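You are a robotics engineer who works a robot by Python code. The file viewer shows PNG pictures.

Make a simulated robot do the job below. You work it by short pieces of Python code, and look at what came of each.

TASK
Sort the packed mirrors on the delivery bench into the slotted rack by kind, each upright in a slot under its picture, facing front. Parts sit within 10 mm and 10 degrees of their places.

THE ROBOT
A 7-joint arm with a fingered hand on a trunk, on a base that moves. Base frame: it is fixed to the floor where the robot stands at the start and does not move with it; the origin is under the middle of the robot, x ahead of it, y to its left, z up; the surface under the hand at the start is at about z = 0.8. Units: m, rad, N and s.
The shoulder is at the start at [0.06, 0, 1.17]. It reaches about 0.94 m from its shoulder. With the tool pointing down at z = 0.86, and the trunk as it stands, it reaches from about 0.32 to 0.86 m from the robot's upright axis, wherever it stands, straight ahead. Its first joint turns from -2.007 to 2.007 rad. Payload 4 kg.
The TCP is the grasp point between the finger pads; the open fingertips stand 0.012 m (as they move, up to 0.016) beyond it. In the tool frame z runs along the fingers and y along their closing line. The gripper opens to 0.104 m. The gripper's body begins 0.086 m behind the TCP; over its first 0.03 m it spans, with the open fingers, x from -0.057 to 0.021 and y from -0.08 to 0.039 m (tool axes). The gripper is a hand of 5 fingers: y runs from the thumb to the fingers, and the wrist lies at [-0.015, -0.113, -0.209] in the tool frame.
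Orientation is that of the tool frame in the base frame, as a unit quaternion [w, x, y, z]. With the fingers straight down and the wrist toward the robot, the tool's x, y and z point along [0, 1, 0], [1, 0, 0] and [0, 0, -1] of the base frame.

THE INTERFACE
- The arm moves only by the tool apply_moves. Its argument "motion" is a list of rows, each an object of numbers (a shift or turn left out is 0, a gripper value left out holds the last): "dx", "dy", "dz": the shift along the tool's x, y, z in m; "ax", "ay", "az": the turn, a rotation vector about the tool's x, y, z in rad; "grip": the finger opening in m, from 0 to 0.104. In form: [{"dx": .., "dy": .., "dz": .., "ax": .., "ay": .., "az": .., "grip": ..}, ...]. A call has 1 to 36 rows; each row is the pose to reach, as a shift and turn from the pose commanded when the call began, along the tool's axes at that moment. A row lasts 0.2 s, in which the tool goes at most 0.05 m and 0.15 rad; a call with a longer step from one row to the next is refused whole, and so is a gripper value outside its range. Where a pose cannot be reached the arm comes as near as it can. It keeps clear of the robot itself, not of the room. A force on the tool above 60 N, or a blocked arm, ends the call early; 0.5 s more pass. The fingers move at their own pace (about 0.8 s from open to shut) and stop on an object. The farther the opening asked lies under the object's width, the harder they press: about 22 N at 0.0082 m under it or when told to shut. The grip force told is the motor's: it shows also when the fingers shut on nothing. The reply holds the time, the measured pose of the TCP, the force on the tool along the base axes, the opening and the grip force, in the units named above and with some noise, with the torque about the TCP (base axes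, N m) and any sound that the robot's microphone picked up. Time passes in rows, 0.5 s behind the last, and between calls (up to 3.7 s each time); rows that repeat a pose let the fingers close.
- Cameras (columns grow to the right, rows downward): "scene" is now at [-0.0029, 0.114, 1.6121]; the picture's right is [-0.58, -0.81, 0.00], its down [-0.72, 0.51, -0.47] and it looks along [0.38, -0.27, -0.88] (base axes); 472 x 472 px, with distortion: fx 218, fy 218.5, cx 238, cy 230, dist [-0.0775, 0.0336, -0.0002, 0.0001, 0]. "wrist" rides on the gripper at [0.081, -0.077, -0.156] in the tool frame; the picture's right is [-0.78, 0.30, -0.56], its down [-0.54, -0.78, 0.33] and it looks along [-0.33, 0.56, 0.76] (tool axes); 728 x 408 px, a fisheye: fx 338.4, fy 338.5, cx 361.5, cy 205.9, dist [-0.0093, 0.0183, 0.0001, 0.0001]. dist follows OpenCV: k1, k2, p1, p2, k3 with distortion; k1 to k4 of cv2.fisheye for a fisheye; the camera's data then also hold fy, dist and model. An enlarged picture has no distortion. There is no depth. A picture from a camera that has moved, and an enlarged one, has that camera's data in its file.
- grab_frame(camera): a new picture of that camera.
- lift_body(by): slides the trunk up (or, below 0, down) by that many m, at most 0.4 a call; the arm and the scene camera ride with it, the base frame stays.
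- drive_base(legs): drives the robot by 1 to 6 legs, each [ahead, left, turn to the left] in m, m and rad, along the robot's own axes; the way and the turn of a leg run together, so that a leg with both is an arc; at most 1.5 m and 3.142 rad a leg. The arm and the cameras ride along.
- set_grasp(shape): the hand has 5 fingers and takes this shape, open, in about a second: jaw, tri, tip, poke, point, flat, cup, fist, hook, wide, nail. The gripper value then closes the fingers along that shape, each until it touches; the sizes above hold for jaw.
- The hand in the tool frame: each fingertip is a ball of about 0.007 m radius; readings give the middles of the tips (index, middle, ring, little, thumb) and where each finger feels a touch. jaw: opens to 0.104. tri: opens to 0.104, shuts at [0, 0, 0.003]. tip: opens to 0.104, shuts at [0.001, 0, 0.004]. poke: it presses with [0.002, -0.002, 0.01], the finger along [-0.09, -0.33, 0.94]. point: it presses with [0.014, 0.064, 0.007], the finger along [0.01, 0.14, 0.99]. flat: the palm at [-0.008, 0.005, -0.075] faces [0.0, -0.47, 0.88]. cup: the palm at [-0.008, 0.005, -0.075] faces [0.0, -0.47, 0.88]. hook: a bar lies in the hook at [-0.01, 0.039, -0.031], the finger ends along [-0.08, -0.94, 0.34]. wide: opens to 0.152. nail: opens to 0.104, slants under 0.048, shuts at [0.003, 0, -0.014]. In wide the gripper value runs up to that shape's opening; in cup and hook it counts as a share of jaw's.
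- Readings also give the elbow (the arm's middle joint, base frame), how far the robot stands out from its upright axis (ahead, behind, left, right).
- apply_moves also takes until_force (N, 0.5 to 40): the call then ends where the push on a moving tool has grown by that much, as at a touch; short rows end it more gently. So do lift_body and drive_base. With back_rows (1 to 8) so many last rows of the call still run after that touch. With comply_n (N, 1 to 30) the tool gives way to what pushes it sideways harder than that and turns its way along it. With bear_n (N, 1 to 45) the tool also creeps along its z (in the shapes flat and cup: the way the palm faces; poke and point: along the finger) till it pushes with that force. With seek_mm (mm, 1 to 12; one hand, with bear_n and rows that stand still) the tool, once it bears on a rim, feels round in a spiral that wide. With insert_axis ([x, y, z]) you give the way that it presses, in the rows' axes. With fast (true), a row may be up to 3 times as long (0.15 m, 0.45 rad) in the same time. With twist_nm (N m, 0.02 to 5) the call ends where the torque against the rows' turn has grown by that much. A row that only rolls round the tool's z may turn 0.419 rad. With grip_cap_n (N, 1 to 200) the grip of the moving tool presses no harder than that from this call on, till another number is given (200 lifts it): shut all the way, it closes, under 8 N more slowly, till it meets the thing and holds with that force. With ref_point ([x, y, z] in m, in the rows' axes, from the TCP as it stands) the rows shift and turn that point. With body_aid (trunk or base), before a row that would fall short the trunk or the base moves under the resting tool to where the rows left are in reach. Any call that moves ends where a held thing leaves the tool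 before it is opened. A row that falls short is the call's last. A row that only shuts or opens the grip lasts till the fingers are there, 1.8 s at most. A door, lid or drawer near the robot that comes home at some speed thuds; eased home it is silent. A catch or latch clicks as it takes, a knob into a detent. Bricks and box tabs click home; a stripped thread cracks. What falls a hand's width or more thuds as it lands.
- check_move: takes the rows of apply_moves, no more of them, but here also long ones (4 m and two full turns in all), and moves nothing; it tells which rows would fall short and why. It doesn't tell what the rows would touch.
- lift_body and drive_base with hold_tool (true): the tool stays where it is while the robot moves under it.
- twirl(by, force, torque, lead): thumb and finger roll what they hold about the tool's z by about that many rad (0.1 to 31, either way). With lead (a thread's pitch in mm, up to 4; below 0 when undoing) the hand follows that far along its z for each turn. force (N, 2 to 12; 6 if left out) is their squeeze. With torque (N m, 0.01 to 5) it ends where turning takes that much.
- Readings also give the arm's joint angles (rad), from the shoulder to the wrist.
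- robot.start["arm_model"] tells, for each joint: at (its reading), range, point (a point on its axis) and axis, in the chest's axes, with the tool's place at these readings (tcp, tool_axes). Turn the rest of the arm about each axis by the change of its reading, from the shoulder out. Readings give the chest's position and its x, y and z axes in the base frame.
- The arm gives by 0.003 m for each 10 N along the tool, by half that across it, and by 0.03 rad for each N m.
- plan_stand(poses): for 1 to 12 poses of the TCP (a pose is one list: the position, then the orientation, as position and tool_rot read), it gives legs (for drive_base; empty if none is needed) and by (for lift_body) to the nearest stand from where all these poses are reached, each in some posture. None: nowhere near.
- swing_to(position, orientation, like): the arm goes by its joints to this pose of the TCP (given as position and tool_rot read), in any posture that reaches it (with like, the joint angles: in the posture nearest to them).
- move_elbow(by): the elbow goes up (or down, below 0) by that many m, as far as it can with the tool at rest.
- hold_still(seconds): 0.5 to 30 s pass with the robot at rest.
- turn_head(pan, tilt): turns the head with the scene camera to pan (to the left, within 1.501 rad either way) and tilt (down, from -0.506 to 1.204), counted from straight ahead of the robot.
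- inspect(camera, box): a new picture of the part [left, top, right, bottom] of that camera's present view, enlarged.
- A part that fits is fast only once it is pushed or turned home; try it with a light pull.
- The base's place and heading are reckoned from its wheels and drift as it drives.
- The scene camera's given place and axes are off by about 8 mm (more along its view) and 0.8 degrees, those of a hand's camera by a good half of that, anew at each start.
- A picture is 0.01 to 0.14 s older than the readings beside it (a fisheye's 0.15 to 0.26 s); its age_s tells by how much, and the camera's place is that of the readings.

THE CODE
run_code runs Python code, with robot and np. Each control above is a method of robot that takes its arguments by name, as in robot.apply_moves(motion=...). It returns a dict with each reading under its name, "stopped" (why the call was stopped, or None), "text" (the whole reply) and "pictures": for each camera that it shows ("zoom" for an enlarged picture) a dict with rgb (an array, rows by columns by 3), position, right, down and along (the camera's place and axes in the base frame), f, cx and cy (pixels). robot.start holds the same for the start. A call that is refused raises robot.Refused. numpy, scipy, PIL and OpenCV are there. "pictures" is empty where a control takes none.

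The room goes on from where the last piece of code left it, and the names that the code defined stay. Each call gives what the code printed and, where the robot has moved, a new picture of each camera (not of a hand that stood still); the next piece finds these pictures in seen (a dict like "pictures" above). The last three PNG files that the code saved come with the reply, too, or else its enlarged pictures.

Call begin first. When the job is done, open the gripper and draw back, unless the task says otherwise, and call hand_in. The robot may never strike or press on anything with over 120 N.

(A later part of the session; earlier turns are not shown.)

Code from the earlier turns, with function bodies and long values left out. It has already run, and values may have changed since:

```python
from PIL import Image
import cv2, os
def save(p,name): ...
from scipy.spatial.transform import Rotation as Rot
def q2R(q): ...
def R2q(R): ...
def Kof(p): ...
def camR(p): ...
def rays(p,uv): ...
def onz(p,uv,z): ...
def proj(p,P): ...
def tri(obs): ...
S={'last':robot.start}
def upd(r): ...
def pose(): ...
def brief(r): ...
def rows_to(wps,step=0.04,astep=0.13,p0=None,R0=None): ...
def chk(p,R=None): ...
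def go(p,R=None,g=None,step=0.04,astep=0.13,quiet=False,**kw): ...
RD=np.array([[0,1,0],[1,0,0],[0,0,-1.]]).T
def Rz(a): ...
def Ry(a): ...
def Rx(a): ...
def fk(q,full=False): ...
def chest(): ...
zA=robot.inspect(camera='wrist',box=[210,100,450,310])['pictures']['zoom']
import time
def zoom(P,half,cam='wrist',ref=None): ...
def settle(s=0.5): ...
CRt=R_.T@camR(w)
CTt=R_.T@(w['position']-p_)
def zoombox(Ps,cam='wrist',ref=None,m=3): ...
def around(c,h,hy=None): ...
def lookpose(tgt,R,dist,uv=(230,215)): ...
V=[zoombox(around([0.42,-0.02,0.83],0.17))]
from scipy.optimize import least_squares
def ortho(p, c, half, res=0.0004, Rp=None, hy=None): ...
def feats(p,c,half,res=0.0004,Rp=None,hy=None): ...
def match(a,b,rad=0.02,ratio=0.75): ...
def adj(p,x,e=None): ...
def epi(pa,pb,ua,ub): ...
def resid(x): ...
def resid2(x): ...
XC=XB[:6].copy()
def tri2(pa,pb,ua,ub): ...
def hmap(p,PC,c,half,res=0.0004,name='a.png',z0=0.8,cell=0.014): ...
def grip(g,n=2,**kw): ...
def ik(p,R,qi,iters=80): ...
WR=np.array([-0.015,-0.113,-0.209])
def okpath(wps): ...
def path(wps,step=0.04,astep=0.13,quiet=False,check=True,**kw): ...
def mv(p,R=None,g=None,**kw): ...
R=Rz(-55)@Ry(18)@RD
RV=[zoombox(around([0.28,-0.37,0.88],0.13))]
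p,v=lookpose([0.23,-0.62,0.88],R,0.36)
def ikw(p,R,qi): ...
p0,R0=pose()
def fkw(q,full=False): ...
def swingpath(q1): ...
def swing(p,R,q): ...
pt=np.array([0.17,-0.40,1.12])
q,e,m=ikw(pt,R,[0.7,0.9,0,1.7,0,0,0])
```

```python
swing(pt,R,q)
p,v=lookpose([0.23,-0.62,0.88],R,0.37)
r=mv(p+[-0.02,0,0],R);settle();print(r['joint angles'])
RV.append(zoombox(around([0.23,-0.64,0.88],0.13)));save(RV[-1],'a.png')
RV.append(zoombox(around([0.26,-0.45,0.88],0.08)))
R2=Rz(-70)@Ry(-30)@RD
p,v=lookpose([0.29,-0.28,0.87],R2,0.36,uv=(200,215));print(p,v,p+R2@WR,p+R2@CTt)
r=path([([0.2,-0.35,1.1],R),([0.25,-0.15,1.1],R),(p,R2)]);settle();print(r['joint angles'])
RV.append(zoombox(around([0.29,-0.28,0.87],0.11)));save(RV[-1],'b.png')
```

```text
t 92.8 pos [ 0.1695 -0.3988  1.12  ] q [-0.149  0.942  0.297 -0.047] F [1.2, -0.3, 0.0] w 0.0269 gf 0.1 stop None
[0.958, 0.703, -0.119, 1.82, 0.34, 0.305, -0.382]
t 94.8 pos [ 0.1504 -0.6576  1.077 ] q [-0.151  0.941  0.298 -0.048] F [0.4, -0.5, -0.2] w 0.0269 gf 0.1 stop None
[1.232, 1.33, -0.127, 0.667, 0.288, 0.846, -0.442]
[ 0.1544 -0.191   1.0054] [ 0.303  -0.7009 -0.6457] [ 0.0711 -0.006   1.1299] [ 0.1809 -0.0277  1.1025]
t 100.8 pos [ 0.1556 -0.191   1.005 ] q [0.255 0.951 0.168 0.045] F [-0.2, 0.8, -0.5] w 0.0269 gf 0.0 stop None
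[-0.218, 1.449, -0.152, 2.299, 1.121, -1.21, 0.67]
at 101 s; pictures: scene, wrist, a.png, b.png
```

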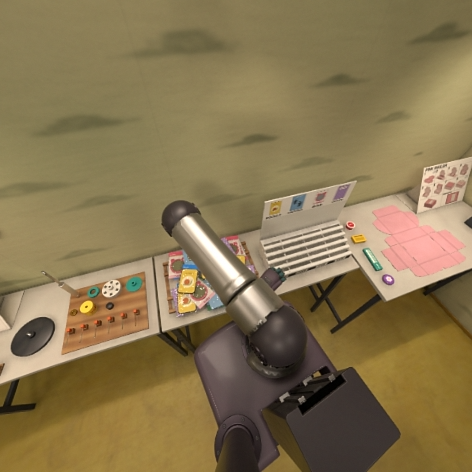

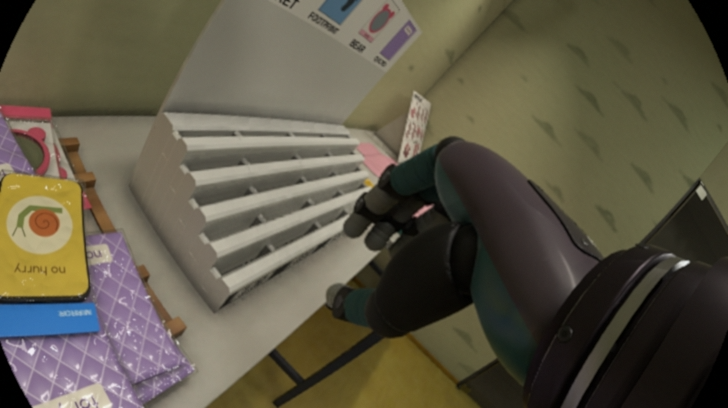

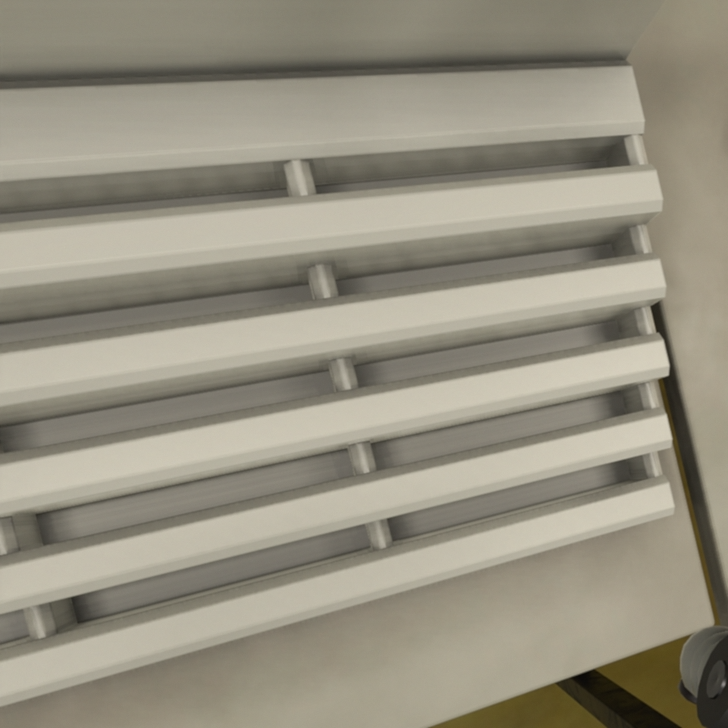

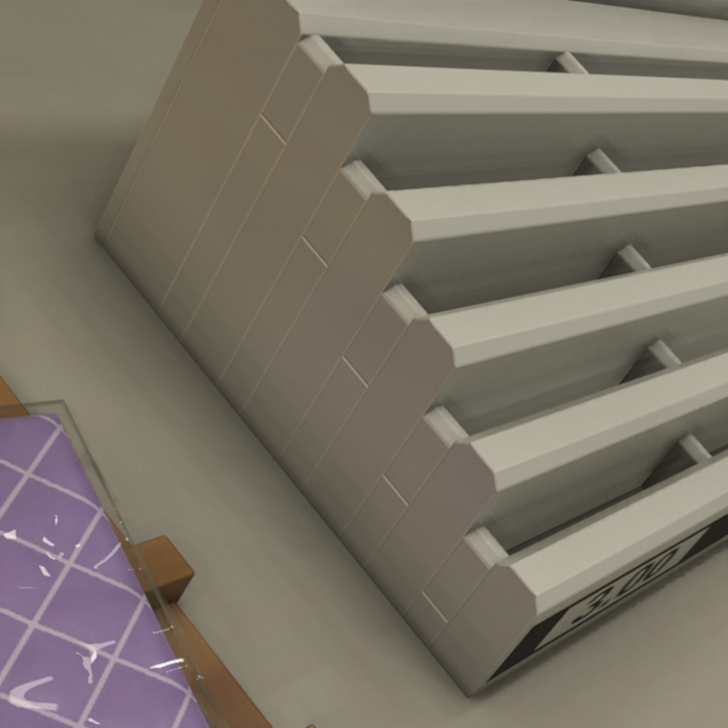

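```python
RA=[adj(v,XC) for v in RV]
top=[[(52,243),(63,281)],[(97,352),(106,388)],[(134,452),(142,484)],[(167,540),(175,569)],[(198,617),(206,646)]]
side=[[(344,64),(367,94)],[(385,192),(411,221)],[(427,316),(453,348)],[(469,441),(496,473)],[(511,560),(537,595)]]
LP=[]
for a,b in zip(top,side):
    for u,v in zip(a,b):
        X,e=tri([(RA[0],u),(RA[3],v)]);LP.append(X);print(X,np.round(e,4))
LP=np.array(LP)
d=np.linalg.svd(LP[:,:2]-LP[:,:2].mean(0))[2][0];d*=np.sign(d[0]);print(np.degrees(np.arctan2(d[1],d[0])))
def grid(im,res,step,c0=(0,0),col=(255,0,0)):
    im=im.copy();H,W=im.shape[:2]
    for k in range(-60,61):
        xv=k*step;x=int(round((xv-c0[0])/res+(W-1)/2))
        if 0<=x<W:
            cv2.line(im,(x,H-12),(x,H),col,1);cv2.line(im,(x,0),(x,8),col,1);cv2.putText(im,'%d'%round(xv*1000),(x+2,H-14),0,0.35,col,1)
        y=int(round(-(xv-c0[1])/res+(H-1)/2))
        if 0<=y<H:
            cv2.line(im,(0,y),(12,y),col,1);cv2.putText(im,'%d'%round(xv*1000),(14,y+4),0,0.35,col,1)
    return im
nn=np.r_[d,0];ll=np.cross([0,0,1],nn)
c=LP.mean(0);c[2]=0.87
im,_,_=ortho(RA[3],c,0.125,0.00025,np.stack([-nn,[0,0,1],ll],1),hy=0.08);print(c,im.shape)
Image.fromarray(grid(cv2.convertScaleAbs(im,alpha=2.0,beta=-110),0.00025,0.01)).save('a.png')
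```

```text
[ 0.3475 -0.2839  0.9186] [0.0003 0.0003]
[ 0.3366 -0.282   0.9178] [0.0004 0.0004]
[ 0.3174 -0.279   0.9002] [0.0002 0.0002]
[ 0.306  -0.2769  0.9005] [0.0002 0.0002]
[ 0.2863 -0.2731  0.8835] [0.0004 0.0004]
[ 0.2751 -0.2711  0.883 ] [0.0001 0.0001]
[ 0.2552 -0.2673  0.866 ] [0.0002 0.0002]
[ 0.2442 -0.2657  0.8655] [0.0005 0.0005]
[ 0.2248 -0.2623  0.8492] [0.0001 0.0001]
[ 0.2131 -0.2604  0.8479] [0.0004 0.0004]
-10.041352625750921
[ 0.2806 -0.2722  0.87  ] (640, 1000, 3)
at 101 s; pictures: a.png
```

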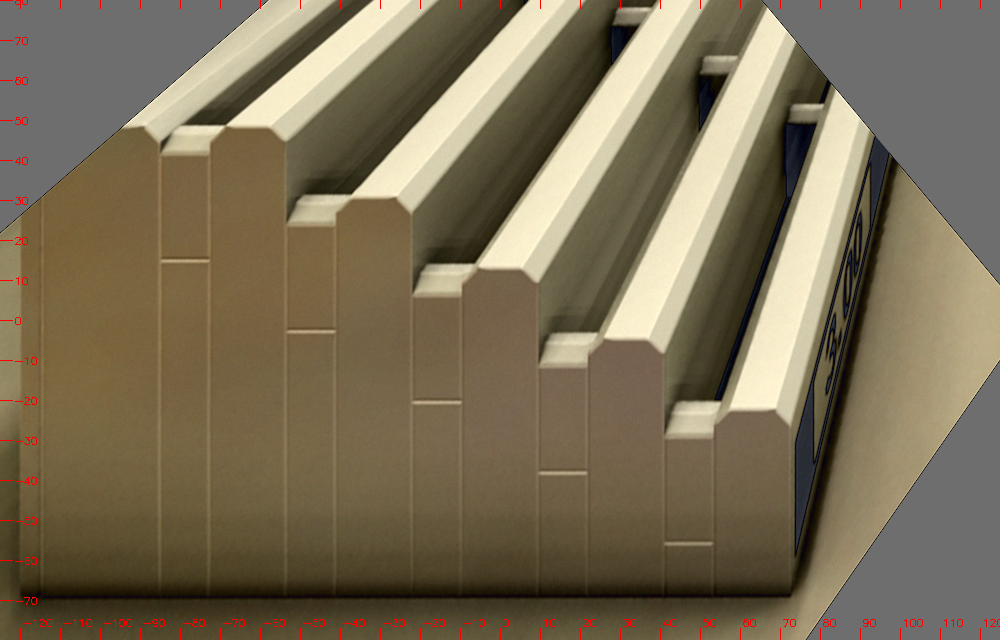

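```python
C0=np.r_[c[:2],0]
ROWN=np.array([78.6,47.1,15.6,-15.9,-47.4])/1000; FLOOR=np.array([0.8846,0.8669,0.8493,0.8316,0.8139]);LIP=FLOOR+0.0336
Rp=np.stack([-ll,nn,[0,0,1]],1)
out=[]
for k in [0,2,4]:
    row=[]
    for p,s_ in [(RA[0],0.12),(RA[1],0.34)]:
        cc=C0+nn*ROWN[k]-ll*s_+[0,0,LIP[k]-0.003]
        im,_,_=ortho(p,cc,0.135,0.00025,Rp,hy=0.018)
        row.append(grid(cv2.convertScaleAbs(im,alpha=1.8,beta=-90),0.00025,0.01,(s_,0)))
    out+=row
Image.fromarray(np.vstack(out)).save('a.png')
```

```text
at 101 s; pictures: a.png
```

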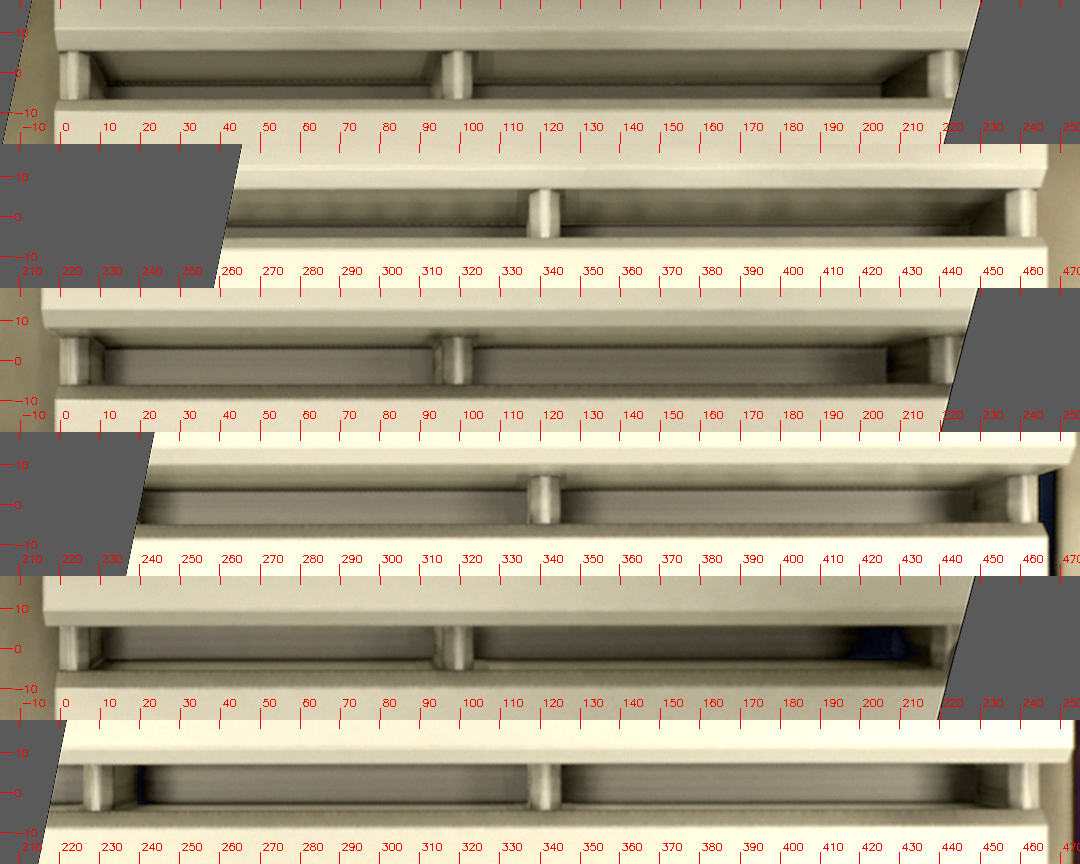

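```python
out=[]
for k in [0,4]:
    for p in [RA[0],RA[2],RA[3],adj(zA,XC)]:
        cc=C0+nn*ROWN[k]-ll*0.16+[0,0,LIP[k]-0.003]
        im,_,_=ortho(p,cc,0.135,0.00025,Rp,hy=0.014)
        out.append(grid(cv2.convertScaleAbs(im,alpha=1.6,beta=-70),0.00025,0.01,(0.16,0)))
Image.fromarray(np.vstack(out)).save('a.png')
for v in RV: print(v['position'],v['wref']['position'],v['tp'],v['tR'].T@(v['position']-v['tp']),v['f'],v['cx'],v['cy'],v['age_s'])
print(S['last']['text'])
```

```text
[ 0.2582 -0.3295  1.2359] [ 0.2582 -0.3295  1.2359] [ 0.2071 -0.3941  1.0634] [ 0.0795 -0.0768 -0.1559] 853.6 772.1 393.5 0.186
[ 0.2017 -0.5914  1.2488] [ 0.2017 -0.5914  1.2488] [ 0.1504 -0.658   1.0765] [ 0.0801 -0.0773 -0.1561] 888.0 776.6 419.0 0.188
[ 0.2017 -0.5914  1.2488] [ 0.2017 -0.5914  1.2488] [ 0.1504 -0.658   1.0765] [ 0.0801 -0.0773 -0.1561] 806.3 1348.5 258.7 0.188
[ 0.1822 -0.0277  1.1013] [ 0.1822 -0.0277  1.1013] [ 0.1556 -0.1911  1.0049] [ 0.081  -0.0768 -0.1557] 1092.8 996.4 310.9 0.191
t: 101.3
position: [0.1556, -0.1911, 1.0049]
tool_rot: [0.255, 0.951, 0.168, 0.045]
contact_force: [0.2, -0.3, -0.1]
mean force: [0.04, -0.07, 0.21]
ft_torque: [0.0, -0.03, 0.01]
width: 0.0269
grip_force: 0.0
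shape: jaw
fingertips: [[0.0059, 0.0224, 0.0055], [-0.0114, 0.0219, 0.0045], [-0.0276, 0.0225, 0.0002], [-0.0428, 0.0239, -0.012], [0.0, -0.0227, 0.0022]]
joint angles: [-0.218, 1.449, -0.152, 2.299, 1.119, -1.21, 0.672]
elbow: [0.2578, 0.0779, 1.4134]
trunk travel left (down, up): [-0.951, 0.039]
robot x, y, heading: [-0.1415, 0.0007, -0.0]
stands out: [0.478, 0.276, 0.276, 0.276]
chest position: [-0.1395, 0.0014, 1.3711]
chest axes: [[1.0, 0.0023, -0.0014], [-0.0023, 1.0, -0.0007], [0.0014, 0.0007, 1.0]]
head pan, tilt: [-0.501, 0.901]
at 101 s; pictures: a.png
```

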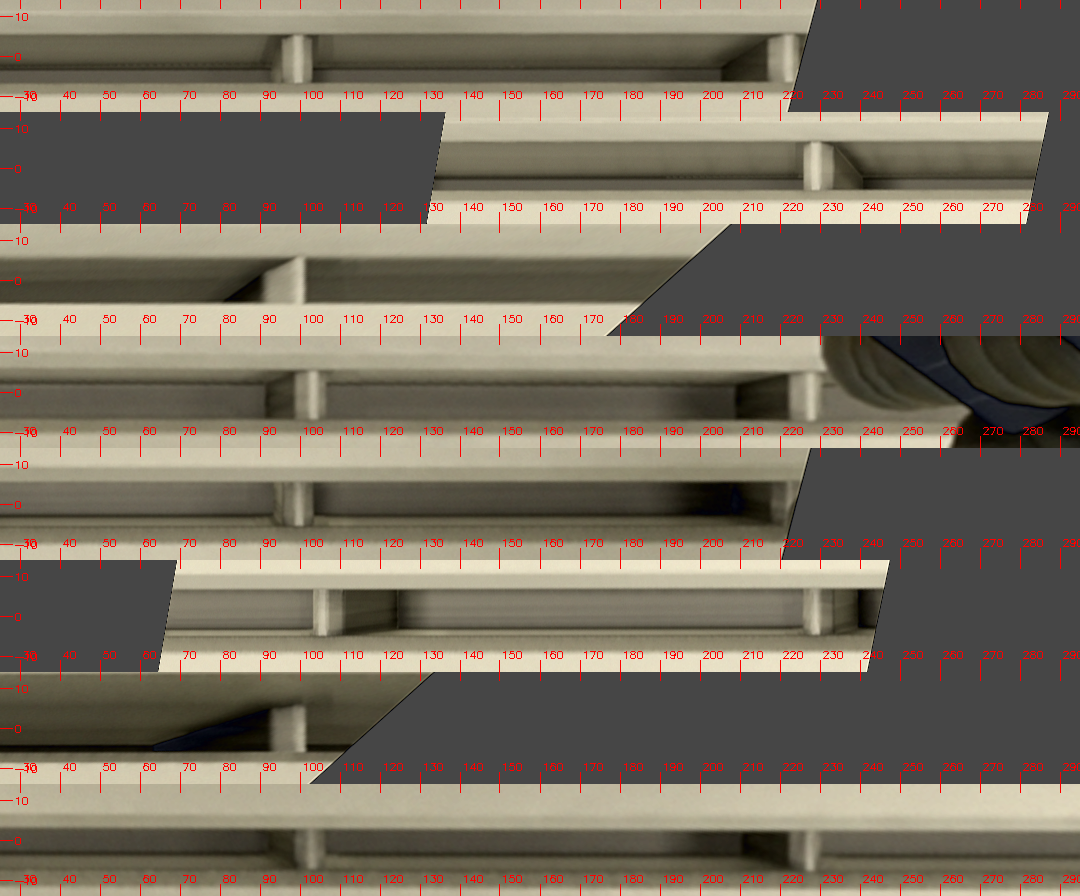

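```python
V2=[]
PT=np.array([0.41,-0.02,0.84])
def shot(p,R,tgt=PT,h=0.15):
    r=mv(p,R,quiet=True);r=settle(0.6);print(np.array(r['position']),r['joint angles'])
    z=zoombox(around(tgt,h));z['q']=np.array(r['joint angles']);return z
mv([0.25,-0.1,1.1],R2)
for R_,d_,uv in [(Rz(-60)@Ry(-15)@RD,0.40,(220,215)),(Rz(-60)@Ry(-15)@RD,0.28,(220,215)),(Rz(-60)@Ry(15)@RD,0.42,(230,215)),(Rz(-60)@Ry(15)@RD,0.30,(230,215)),(Rz(-30)@Rx(-25)@RD,0.38,(220,215)),(Rz(10)@Ry(-10)@RD,0.38,(220,215)),(Rz(-20)@Ry(30)@Rx(15)@RD,0.38,(220,215))]:
    p,v=lookpose(PT,R_,d_,uv);print(p,v,p+R_@WR,okpath([(p,R_)]))
```

```text
t 102.9 pos [ 0.2523 -0.0996  1.1009] q [0.255 0.951 0.167 0.044] F [-0.6, 0.3, -0.1] w 0.0269 gf 0.0 stop None
[0.28   0.0478 1.0302] [ 0.2932 -0.5181 -0.8035] [0.1853 0.1817 1.2028] (True, 'every row is in reach')
[ 0.3151 -0.0144  0.9338] [ 0.2932 -0.5181 -0.8035] [0.2205 0.1195 1.1064] (True, 'every row is in reach')
[ 0.3406 -0.036   1.0855] [ 0.0385 -0.1272 -0.9911] [0.3001 0.0042 1.3166] (True, 'every row is in reach')
[ 0.3452 -0.0512  0.9665] [ 0.0385 -0.1272 -0.9911] [ 0.3047 -0.0111  1.1977] (True, 'every row is in reach')
[0.3614 0.0218 1.052 ] [ 0.119  -0.528  -0.8408] [0.3009 0.143  1.2478] (True, 'every row is in reach')
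[ 0.3289 -0.1143  1.0232] [ 0.516   0.0858 -0.8523] [ 0.1862 -0.1547  1.2094] (True, 'every row is in reach')
[ 0.3952 -0.1499  1.0187] [-0.0434  0.2667 -0.9628] [ 0.3728 -0.2148  1.2467] (True, 'every row is in reach')
at 103 s; pictures: scene, wrist
```

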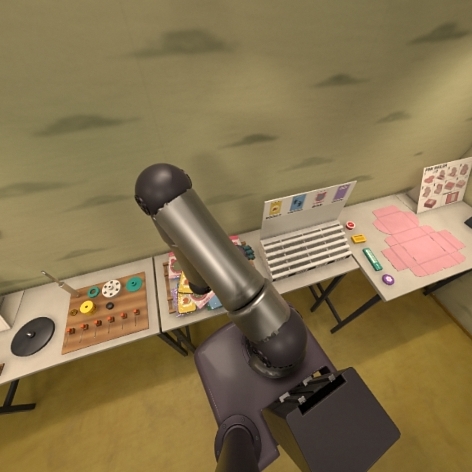

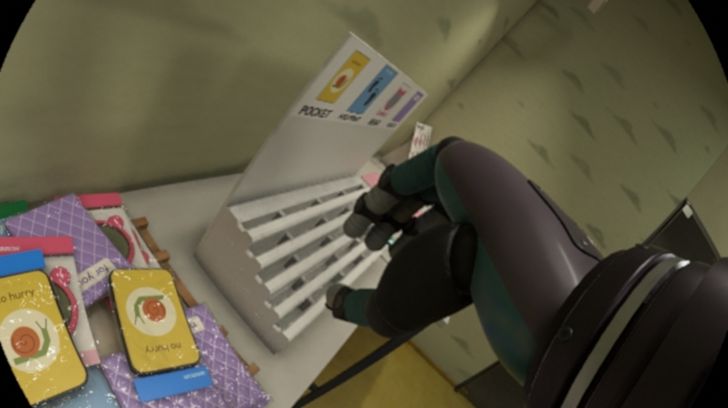

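```python
for R_,d_,uv in [(Rz(-60)@Ry(-15)@RD,0.42,(220,215)),(Rz(-60)@Ry(-15)@RD,0.30,(220,215)),(Rz(-60)@Ry(15)@RD,0.44,(230,215)),(Rz(-60)@Ry(15)@RD,0.30,(230,215)),(Rz(-30)@Rx(-25)@RD,0.38,(220,215)),(Rz(10)@Ry(-10)@RD,0.38,(220,215)),(Rz(-20)@Ry(25)@Rx(10)@RD,0.38,(220,215))]:
    p,v=lookpose(PT,R_,d_,uv);V2.append(shot(p,R_,h=0.16*d_/0.4))
F2=[feats(v,[0.42,-0.02,0.85],0.2) for v in V2]
VV=V+V2;FF=[feats(v,[0.42,-0.02,0.85],0.2) for v in V]+F2
M2=[]
for i in range(len(VV)):
    for j in range(i+1,len(VV)):
        a,b=match(FF[i],FF[j],rad=0.03);M2.append((i,j,FF[i]['uv'][a],FF[j]['uv'][b]))
print([len(m[2]) for m in M2])
```

```text
[0.2735 0.0589 1.0458] [-0.447, 0.991, 0.197, 2.073, 1.651, -1.079, -0.087]
[ 0.3102 -0.0068  0.9493] [-0.354, 1.279, 0.047, 1.908, 1.382, -0.956, 0.054]
[ 0.3394 -0.0313  1.1073] [0.211, 0.681, 0.274, 1.991, 2.035, -0.565, -1.124]
[ 0.3454 -0.0542  0.964 ] [0.063, 1.073, 0.023, 1.85, 1.557, -0.337, -0.597]
[0.362  0.0253 1.0527] [-0.262, 0.948, 0.119, 1.834, 1.714, -0.846, -1.168]
[ 0.33   -0.1158  1.0239] [0.764, 1.019, 0.234, 2.103, -0.682, -0.663, -0.19]
[ 0.3893 -0.133   1.0305] [0.616, 1.014, 0.311, 1.628, -0.298, 0.332, 0.244]
[538, 1104, 728, 418, 353, 334, 178, 769, 243, 372, 285, 618, 881, 1105, 281, 311, 268, 191, 554, 348, 300, 260, 382, 930, 391, 373, 379, 207, 1098, 400, 389, 298, 567, 365, 438, 323, 215, 661, 286, 391, 353, 610, 414, 353, 232, 398, 223, 404, 484, 378, 641, 413, 439, 219, 567, 430, 392, 688, 412, 183, 718, 358, 295, 217, 238, 364, 317, 178, 427, 459, 328, 504, 190, 225, 189, 310, 370, 289]
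at 119 s; pictures: scene, wrist, 173_zoom.png, 178_zoom.png, 183_zoom.png
```

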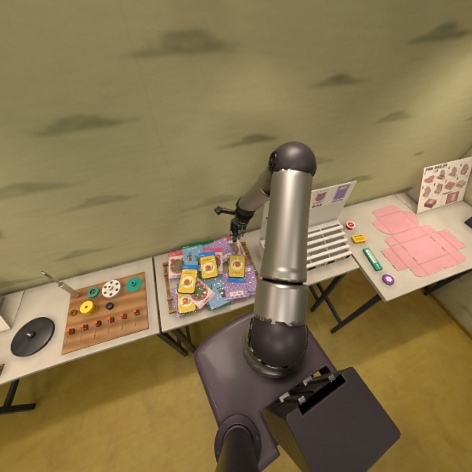

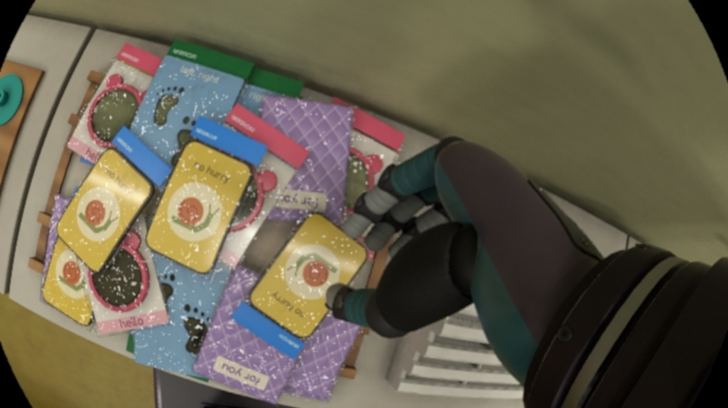

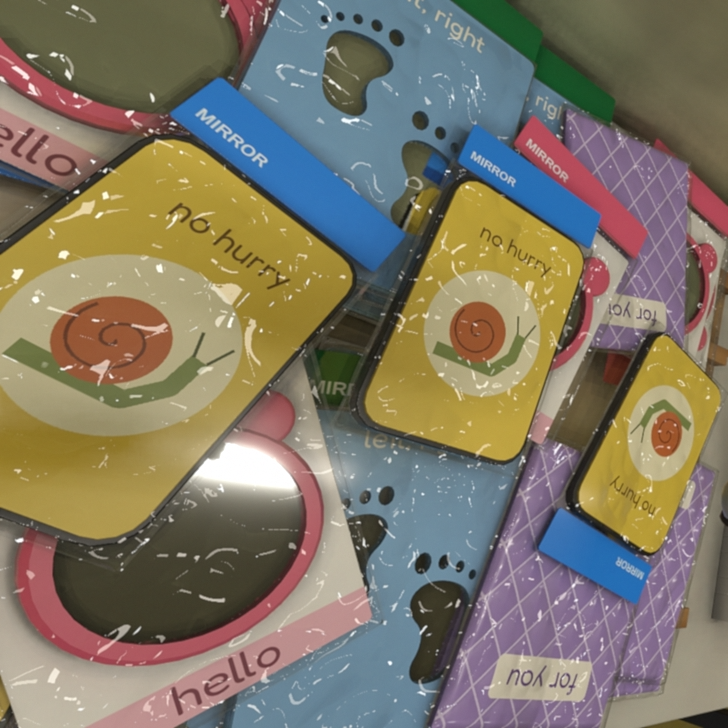

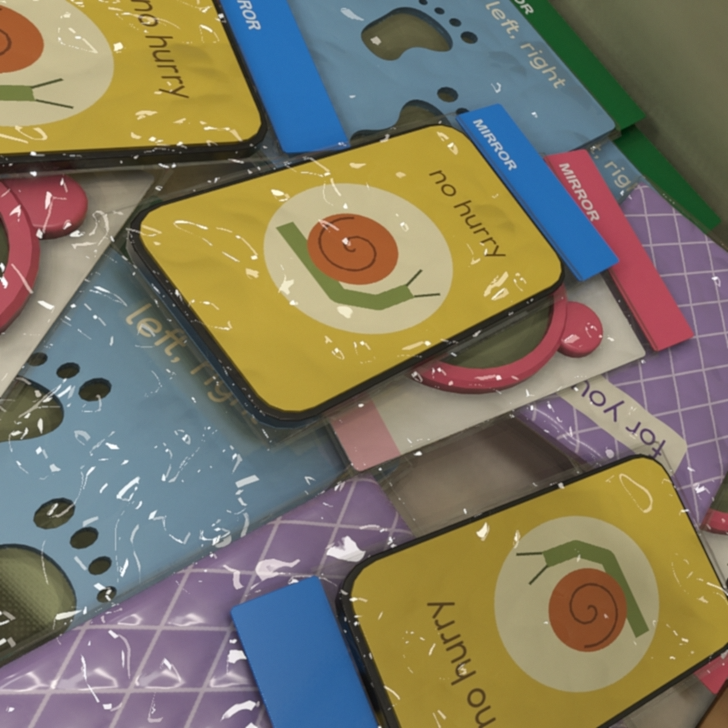

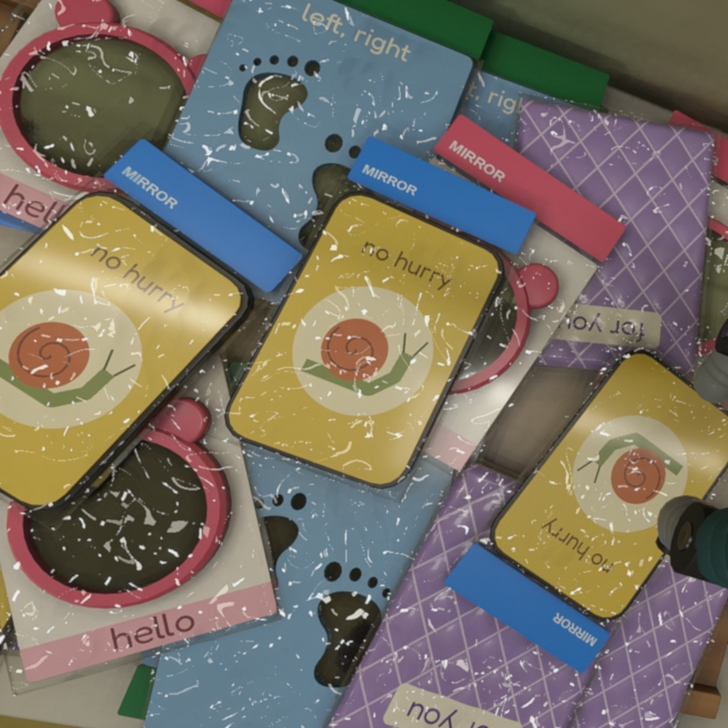

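```python
def nopic(): Image.fromarray(np.zeros((8,8,3),np.uint8)).save('n.png')
def nrm(p,uv):
    n=np.c_[(uv-[p['cx'],p['cy']])/p['f'],np.ones(len(uv))];return n/np.linalg.norm(n,axis=1,keepdims=True)
M3=[]
for i,j,a,b in M2:
    na=nrm(VV[i],a);nb=nrm(VV[j],b)
    E,mask=cv2.findEssentialMat(na[:,:2]/na[:,2:],nb[:,:2]/nb[:,2:],np.eye(3),cv2.RANSAC,0.999,0.0008)
    k=np.where(mask.ravel()>0)[0];k=k[np.random.RandomState(0).permutation(len(k))[:100]]
    M3.append((i,j,na[k],nb[k]))
def cams(x):
    out=[]
    for k,v in enumerate(VV):
        q=adj(v,x[:6],x[9+6*k:15+6*k]);P_=q['position'];R_=camR(q)
        if k<6:
            Rb=Rot.from_rotvec([0,0,x[8]]).as_matrix();P_=Rb@P_+[x[6],x[7],0];R_=Rb@R_
        out.append((P_,R_))
    return out
def res3(x):
    C=cams(x);r=[]
    for i,j,a,b in M3:
        va=a@C[i][1].T;vb=b@C[j][1].T;t=C[j][0]-C[i][0];t=t/np.linalg.norm(t)
        n1=np.cross(t,va);n2=np.cross(t,vb)
        r.append((n1*vb).sum(1)/np.sqrt((n1**2).sum(1)+(n2**2).sum(1)))
    return np.concatenate(r)
def cost(x,sc,sp=0.0007,sr=0.002):
    r=res3(x)/sc;r=np.sign(r)*np.sqrt(np.log1p(r**2))*0.7;e=x[9:].reshape(-1,6)
    return np.r_[r,x[:3]/0.005,x[3:6]/0.008,x[6:9]/0.01,(e[:,:3]/sp).ravel(),(e[:,3:]/sr).ravel()]
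x=np.zeros(9+6*len(VV));x[:6]=XC
for sc in [0.005,0.0015,0.0005]:
    s=least_squares(cost,x,args=(sc,),x_scale=0.001,max_nfev=25);x=s.x
print(x[:9]*1000,np.median(np.abs(res3(x))));print(x[9:].reshape(-1,6)*1000);print(np.sqrt(np.diag(np.linalg.inv(s.jac.T@s.jac)))[:9]*1000)
X3=x.copy()
```

```text
[ 1.7088  3.3923 -3.3905  2.8826  7.8529 -3.2984 -0.4793  1.0335  1.5013] 8.603482354480384e-05
[[-0.4376 -0.7197  0.7628 -0.3224  0.3389  0.9013]
 [-0.6236  0.2535 -0.558  -0.0777  0.8761  0.2407]
 [ 0.3974  0.4346 -0.4145  1.8555  0.2799  0.3557]
 [ 0.7344 -0.2388 -0.4339 -0.7142 -0.6255 -0.5638]
 [ 0.8174 -0.1192  0.4397 -0.1827 -1.0173 -0.2125]
 [-0.8856  0.3918 -0.4043  0.3442  0.4277 -1.7608]
 [ 0.508   0.1502 -0.4587  0.5008  1.8306  0.5595]
 [ 0.0179  0.0466  0.3576  0.0317 -1.1032  1.2018]
 [ 0.1668  0.3559 -0.8807 -0.2317  0.6456  0.3581]
 [ 0.8766 -0.1167  0.4522  0.7799 -1.9774 -0.2451]
 [-0.2839 -0.755   0.1345 -0.9711  0.4115  1.0603]
 [-0.8719 -0.1649  0.8164  0.4371 -0.9291 -1.0597]
 [-0.4137  0.4813  0.1877  0.1243 -0.2002 -0.9317]]
[0.7739 0.4214 1.518  1.2421 1.0312 1.3604 0.4342 0.6121 1.0971]
at 119 s; pictures: none, as the robot has not moved
```

```python
XC=X3[:6].copy()
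RA=[adj(v,XC) for v in RV]
LP=[]
for a,b in zip(top,side):
    for u,v in zip(a,b):
        X,e=tri([(RA[0],u),(RA[3],v)]);LP.append(X);print(X,np.round(e,4))
LP=np.array(LP)
# right end corners on known heights
rt=[[(656,175),(662,196)],[(660,262),(664,285)],[(664,341),(668,364)],[(667,414),(671,436)],[(670,483),(674,504)]]
RPp=np.array([onz(RA[1],[u],LP[2*k:2*k+2,2].mean())[0] for k,a in enumerate(rt) for u in a])
dd=(RPp-LP).mean(0);print(dd,np.degrees(np.arctan2(dd[0],-dd[1])))
d=np.linalg.svd(LP[:,:2]-LP[:,:2].mean(0))[2][0];d*=np.sign(d[0]);print(np.degrees(np.arctan2(d[1],d[0])))
ang=-10.0
nn=Rz(ang)[:,0];ll=Rz(ang)[:,1];Rp=np.stack([-ll,nn,[0,0,1]],1)
c=LP.mean(0);c[2]=0.87;C0=np.r_[c[:2],0];print(c)
im,_,_=ortho(RA[3],c,0.125,0.00025,np.stack([-nn,[0,0,1],ll],1),hy=0.08)
Image.fromarray(grid(cv2.convertScaleAbs(im,alpha=2.0,beta=-110),0.00025,0.01)).save('b.png')
LIP=LP[:,2].reshape(5,2).mean(1);print(LIP)
out=[]
for k in [0,4]:
    for p,s_ in [(RA[0],0.12),(RA[2],0.12),(RA[1],0.35)]:
        cc=C0+nn*ROWN[k]-ll*s_+[0,0,LIP[k]-0.004]
        im,_,_=ortho(p,cc,0.135,0.00025,Rp,hy=0.016)
        out.append(grid(cv2.convertScaleAbs(im,alpha=1.8,beta=-90),0.00025,0.01,(s_,0)))
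Image.fromarray(np.vstack(out)).save('a.png')
```

```text
[ 0.3499 -0.2809  0.9203] [0. 0.]
[ 0.3388 -0.279   0.9195] [0.0002 0.0002]
[ 0.3191 -0.2759  0.9016] [0. 0.]
[ 0.3075 -0.2738  0.9019] [0. 0.]
[ 0.2873 -0.27    0.8846] [0.0002 0.0002]
[ 0.2759 -0.268   0.8841] [0.0002 0.0002]
[ 0.2556 -0.2642  0.8669] [0.0001 0.0001]
[ 0.2443 -0.2625  0.8663] [0.0006 0.0006]
[ 0.2245 -0.2591  0.8498] [0.0001 0.0001]
[ 0.2127 -0.2571  0.8485] [0.0004 0.0004]
[-0.0799 -0.4629  0.    ] -9.790026836081358
-9.952583273884363
[ 0.2816 -0.269   0.87  ]
[0.9199 0.9017 0.8843 0.8666 0.8492]
at 119 s; pictures: b.png, a.png
```

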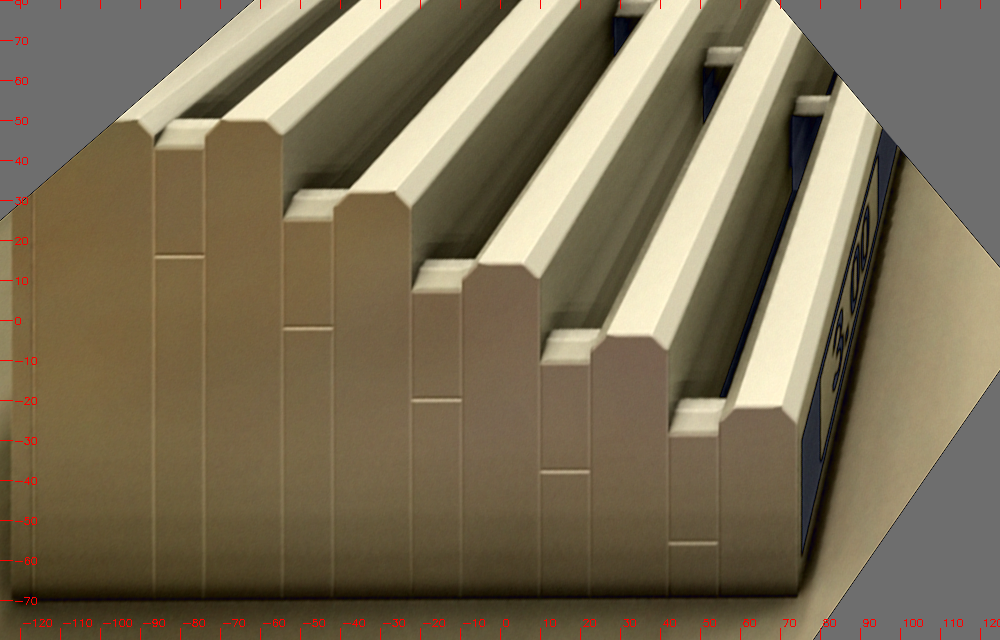

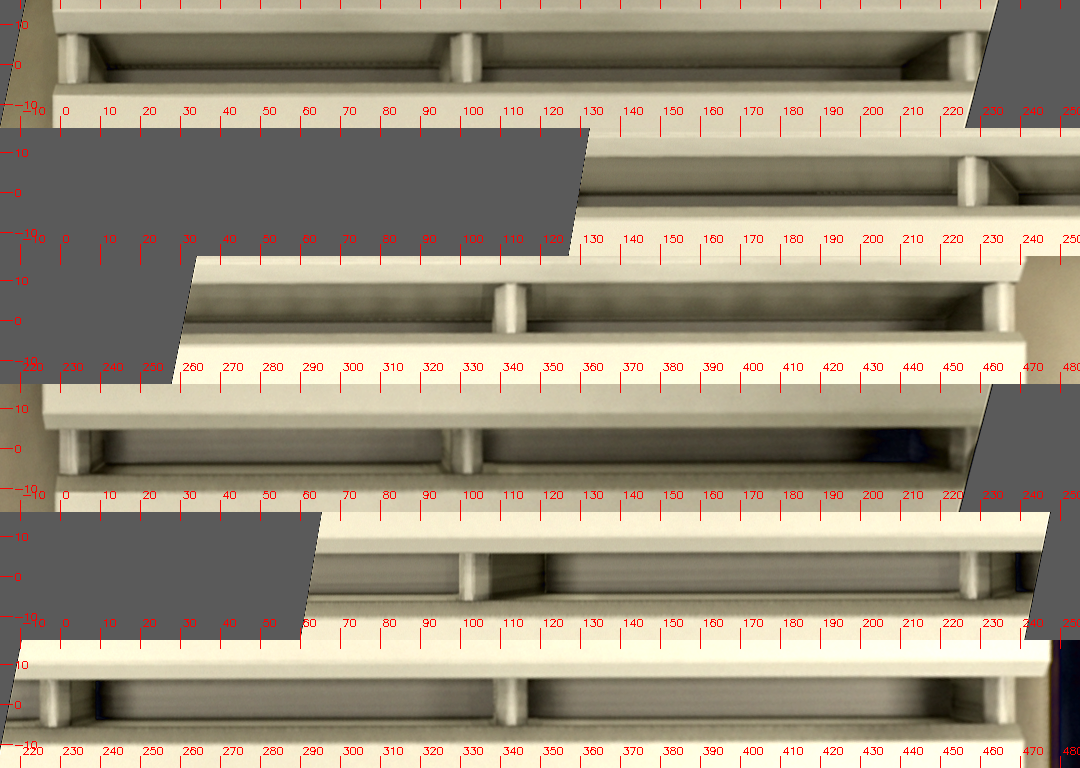

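```python
ang=-9.8;BR=Rz(ang);nn=BR[:,0];ll=BR[:,1];Rp=np.stack([-ll,nn,[0,0,1]],1);UP=np.array([0,0,1.])
ROWN=np.array([80,48,16,-16,-48.2])/1000;FLOOR=np.array([0.8857,0.8678,0.850,0.832,0.814]);LIP=FLOOR+0.0345
COLS={'P':0.0528,'F':0.1645,'B':0.2845,'Q':0.403}
def slot(kind,row): return C0+nn*ROWN[row]-ll*COLS[kind]+UP*FLOOR[row]
Cs=cams(X3);VA=[]
for v,(P_,R_) in zip(VV,Cs):
    q=dict(v);q['position']=P_;q['right'],q['down'],q['along']=R_.T;VA.append(q)
PC=[]
for i,j,a,b in M2:
    X,e,an=tri2(VA[i],VA[j],a,b);ok=(e<0.0002)&(an>14);PC.append(X[ok])
PC=np.vstack(PC);print(len(PC))
h,b=np.histogram(PC[:,2],np.arange(0.82,0.875,0.001));print(dict(zip((b[:-1]*1000-800).round().astype(int).tolist(),h.tolist())))
hmap(VA[8],PC,[0.42,-0.02,0.855],0.19,cell=0.02)
```

```text
10811
{20: 0, 21: 0, 22: 0, 23: 0, 24: 1, 25: 0, 26: 0, 27: 0, 28: 1, 29: 11, 30: 6, 31: 1, 32: 3, 33: 3, 34: 0, 35: 3, 36: 362, 37: 293, 38: 101, 39: 10, 40: 3, 41: 34, 42: 196, 43: 42, 44: 362, 45: 778, 46: 1004, 47: 17, 48: 15, 49: 8, 50: 698, 51: 2096, 52: 9, 53: 20, 54: 624, 55: 1248, 56: 14, 57: 5, 58: 5, 59: 330, 60: 1181, 61: 5, 62: 14, 63: 902, 64: 365, 65: 10, 66: 3, 67: 2, 68: 1, 69: 2, 70: 0, 71: 2, 72: 1, 73: 0, 74: 1}
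at 119 s; pictures: a.png
```

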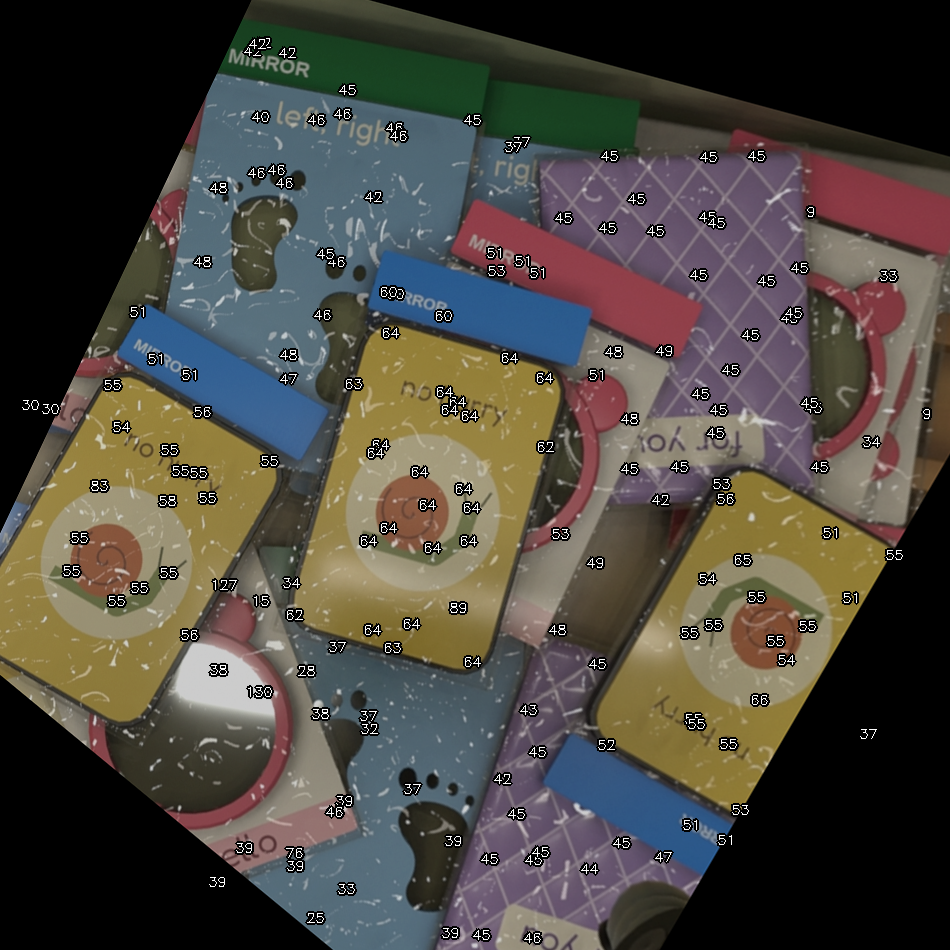

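```python
def RpY(yaw):
    Rr=Rz(yaw);return np.stack([-Rr[:,1],Rr[:,0],UP],1)
def enh(im,g=0.75): return (255*(im/255.)**g).astype(np.uint8)
ims=[]
for p in [VA[9],VA[12]]:
    im,_,_=ortho(p,[0.413,-0.002,0.8595],0.065,0.00025,RpY(-15.5),hy=0.095);ims.append(grid(enh(im),0.00025,0.01))
Image.fromarray(np.hstack(ims)).save('a.png')
```

```text
at 119 s; pictures: a.png
```

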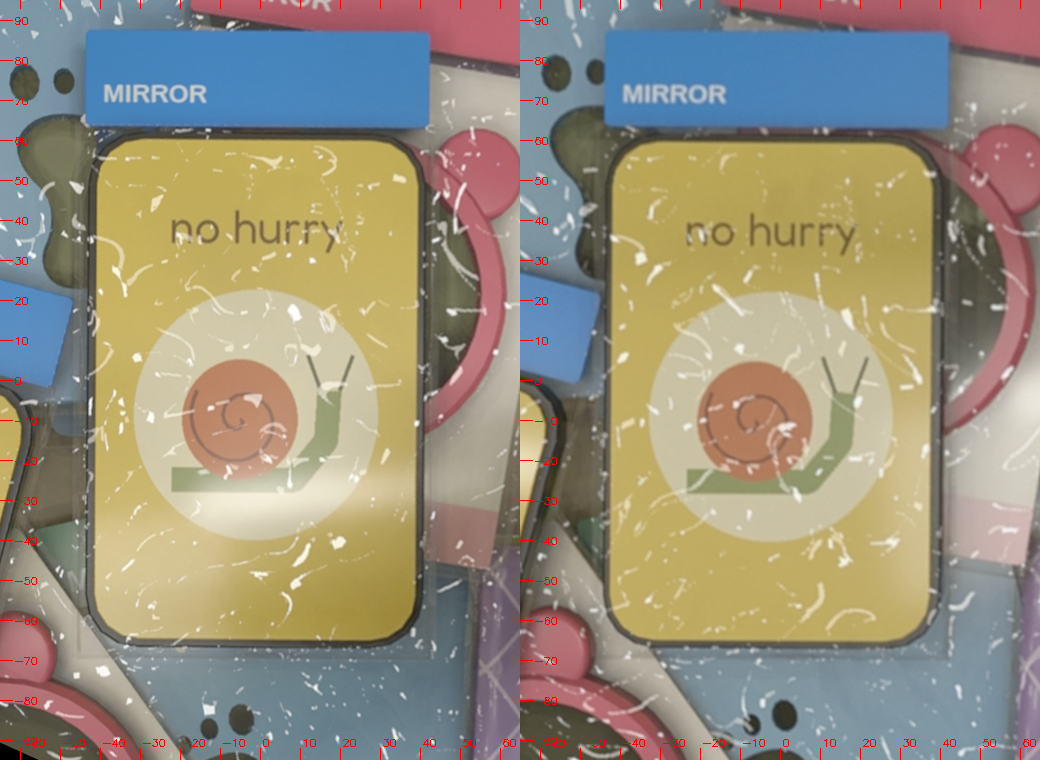

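```python
DIM={'P':(0.086,0.155),'F':(0.112,0.18),'B':(0.102,0.165),'Q':(0.109,0.14)}
def mkpack(kind,c,yaw,dx,dbot,ztop):
    Rk=RpY(yaw);o=np.array([c[0],c[1],ztop-0.0045])+Rk[:,0]*dx+Rk[:,1]*dbot
    return dict(kind=kind,o=o,R=Rk,yaw=yaw)
def Rgrasp(pk,tilt=0,roll=0):
    ex,ey,ez=pk['R'].T
    return np.stack([ey,ex,-ez],1)@Ry(tilt)@Rx(roll)
pk=mkpack('P',[0.413,-0.002],-15.5,-0.0005,-0.0679,0.864)
Rg=Rgrasp(pk);G=pk['o']+pk['R'][:,1]*0.108;print(G,np.linalg.det(Rg))
upd(robot.set_grasp(shape='tri'))
pa=np.r_[G[:2],0.96]
print(okpath([(pa,Rg)]),ikw(pa,Rg,[0,1,0,1.6,0,0,0]),(pa+Rg@CTt)@nn)
r=mv(pa,Rg,0.104);print(r['joint angles'])
```

```text
[ 0.4518 -0.0122  0.8595] 0.9999999999999999
(True, 'every row is in reach') (array([-0.6835,  1.6462, -1.0222,  1.1188,  0.6428,  1.0814,  1.8113]), np.float64(3.5967823612928905e-05), np.float64(0.9257763433407189)) 0.5352526012985326
t 122.8 pos [ 0.4535 -0.0126  0.9576] q [ 0.001  0.991 -0.133  0.002] F [-0.3, -0.6, -0.2] w 0.1021 gf 0.1 stop None
[-0.571, 1.511, -0.744, 1.126, 0.272, 0.991, 1.988]
at 123 s; pictures: scene, wrist
```

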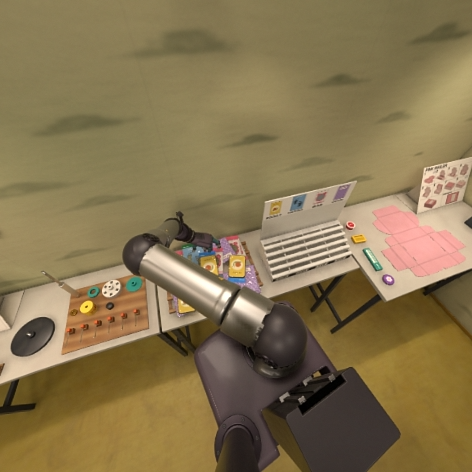

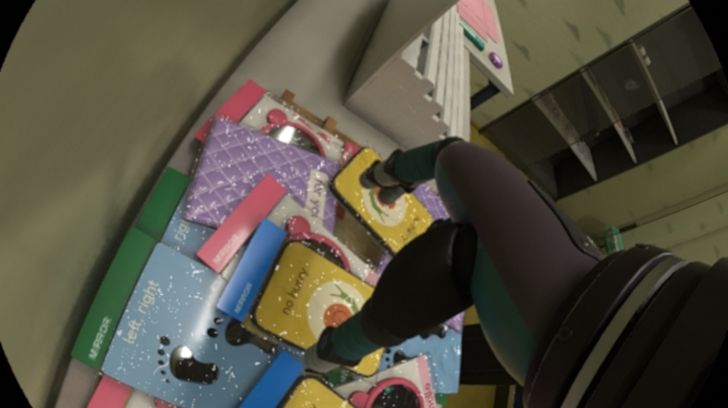

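```python
def meas(n=4):
    ps=[];qs=[]
    for i in range(n):
        r=robot.grab_frame(camera='wrist');w_=r['pictures']['wrist']
        R_=camR(w_)@CRt.T if 'tool_rot' not in r else q2R(r['tool_rot'])
        ps.append(r['position'] if 'position' in r else w_['position']-R_@CTt);qs.append(R_)
    if n>4: print(r.keys(),np.std(ps,0),np.std([Rot.from_matrix(a@qs[0].T).as_rotvec() for a in qs],0))
    return np.mean(ps,0),Rot.from_matrix(qs).mean().as_matrix()
t0=time.time();print(meas(8),time.time()-t0)
rs=[robot.hold_still(seconds=0.5) for i in range(6)]
print(np.array([r['position']+r['tool_rot']+r['mean force'] for r in rs]))
nopic()
```

```text
dict_keys(['stopped', 'text', 'taken', 'pictures']) [0. 0. 0.] [0. 0. 0.]
(array([ 0.4536, -0.0143,  0.9579]), array([[ 0.9643, -0.2649,  0.0039],
       [-0.2649, -0.9643, -0.0019],
       [ 0.0043,  0.0008, -1.    ]])) 17.0892071723938
[[ 0.4535 -0.014   0.9579  0.002   0.991  -0.133   0.002   0.1    -0.05    0.03  ]
 [ 0.4535 -0.0141  0.9579  0.002   0.991  -0.133   0.002   0.16    0.05   -0.09  ]
 [ 0.4535 -0.0141  0.9579  0.002   0.991  -0.133   0.002   0.35    0.01   -0.16  ]
 [ 0.4535 -0.0141  0.9579  0.002   0.991  -0.133   0.002  -0.11   -0.06   -0.16  ]
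 [ 0.4535 -0.0141  0.9579  0.002   0.991  -0.133   0.002  -0.05    0.08    0.48  ]
 [ 0.4535 -0.0141  0.9579  0.002   0.991  -0.133   0.002  -0.09    0.03    0.25  ]]
at 126 s; pictures: scene, wrist, n.png
```

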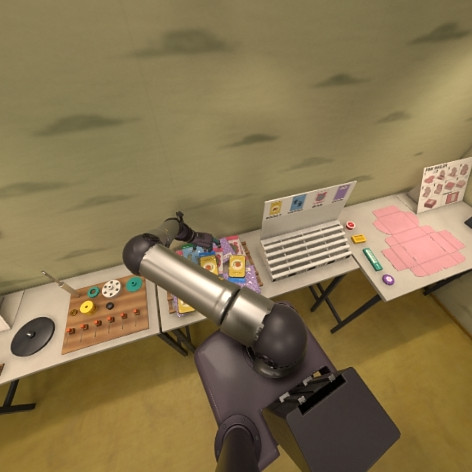

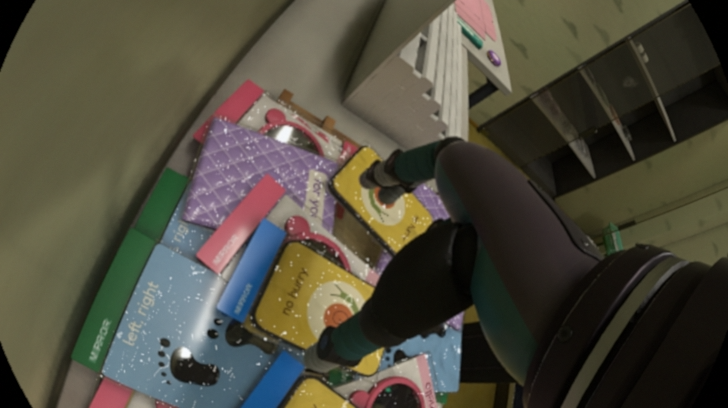

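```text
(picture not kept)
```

```python
def err(p,R):
    p0,R0=pose();return np.array(p)-p0,Rot.from_matrix(R@R0.T).as_rotvec()
def trim(p,R,n=3,tol=0.0006,atol=0.005,g=None):
    for i in range(n):
        e,a=err(p,R)
        if np.abs(e).max()<tol and np.linalg.norm(a)<atol: break
        rows=rows_to([(p,R,g)]);r=upd(robot.apply_moves(motion=rows+[rows[-1]]*2))
        if r['stopped']: print(r['stopped']);break
    e,a=err(p,R);print('trim',i,(e*1000).round(1),np.degrees(a).round(2))
def reach(wps,**kw):
    r=path(wps,quiet=True,**kw);settle();trim(wps[-1][0],wps[-1][1]);return S['last']
def tipsw():
    p0,R0=pose();return p0+np.array(S['last']['fingertips'])@R0.T
def outline(pk,dz=0.0045):
    w_,h_=DIM[pk['kind']];return pk['o']+np.array([[-w_/2,0,dz],[w_/2,0,dz],[w_/2,h_,dz],[-w_/2,h_,dz]])@pk['R'].T
def poly(im,p,Ps,col=(255,0,0),closed=True):
    Ps=np.array(Ps);L=list(Ps)+([Ps[0]] if closed else [])
    for a,b in zip(L[:-1],L[1:]):
        uv=proj(p,np.linspace(a,b,12));cv2.polylines(im,[np.round(uv*8).astype(np.int32)],False,col,1,cv2.LINE_AA,3)
def draw(p,pk,tips=True):
    im=enh(p['rgb']).copy();poly(im,p,outline(pk));poly(im,p,outline(pk,-0.0045),(0,255,255))
    if tips:
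        for t in tipsw():
            u=proj(p,t)[0];rr=0.007*p['f']/((t-p['position'])@p['along']);cv2.circle(im,(int(u[0]),int(u[1])),int(rr),(0,255,0),1,cv2.LINE_AA)
    return im
reach([(np.r_[G[:2],0.882],Rg)])
z=adj(zoombox(np.vstack([outline(pk),tipsw()[[0,4]]]),m=15),XC)
Image.fromarray(draw(z,pk)).save('a.png')
```

```text
trim 2 [-0.1  0.2  0.3] [-0.2   0.26 -0.21]
at 129 s; pictures: scene, wrist, a.png
```

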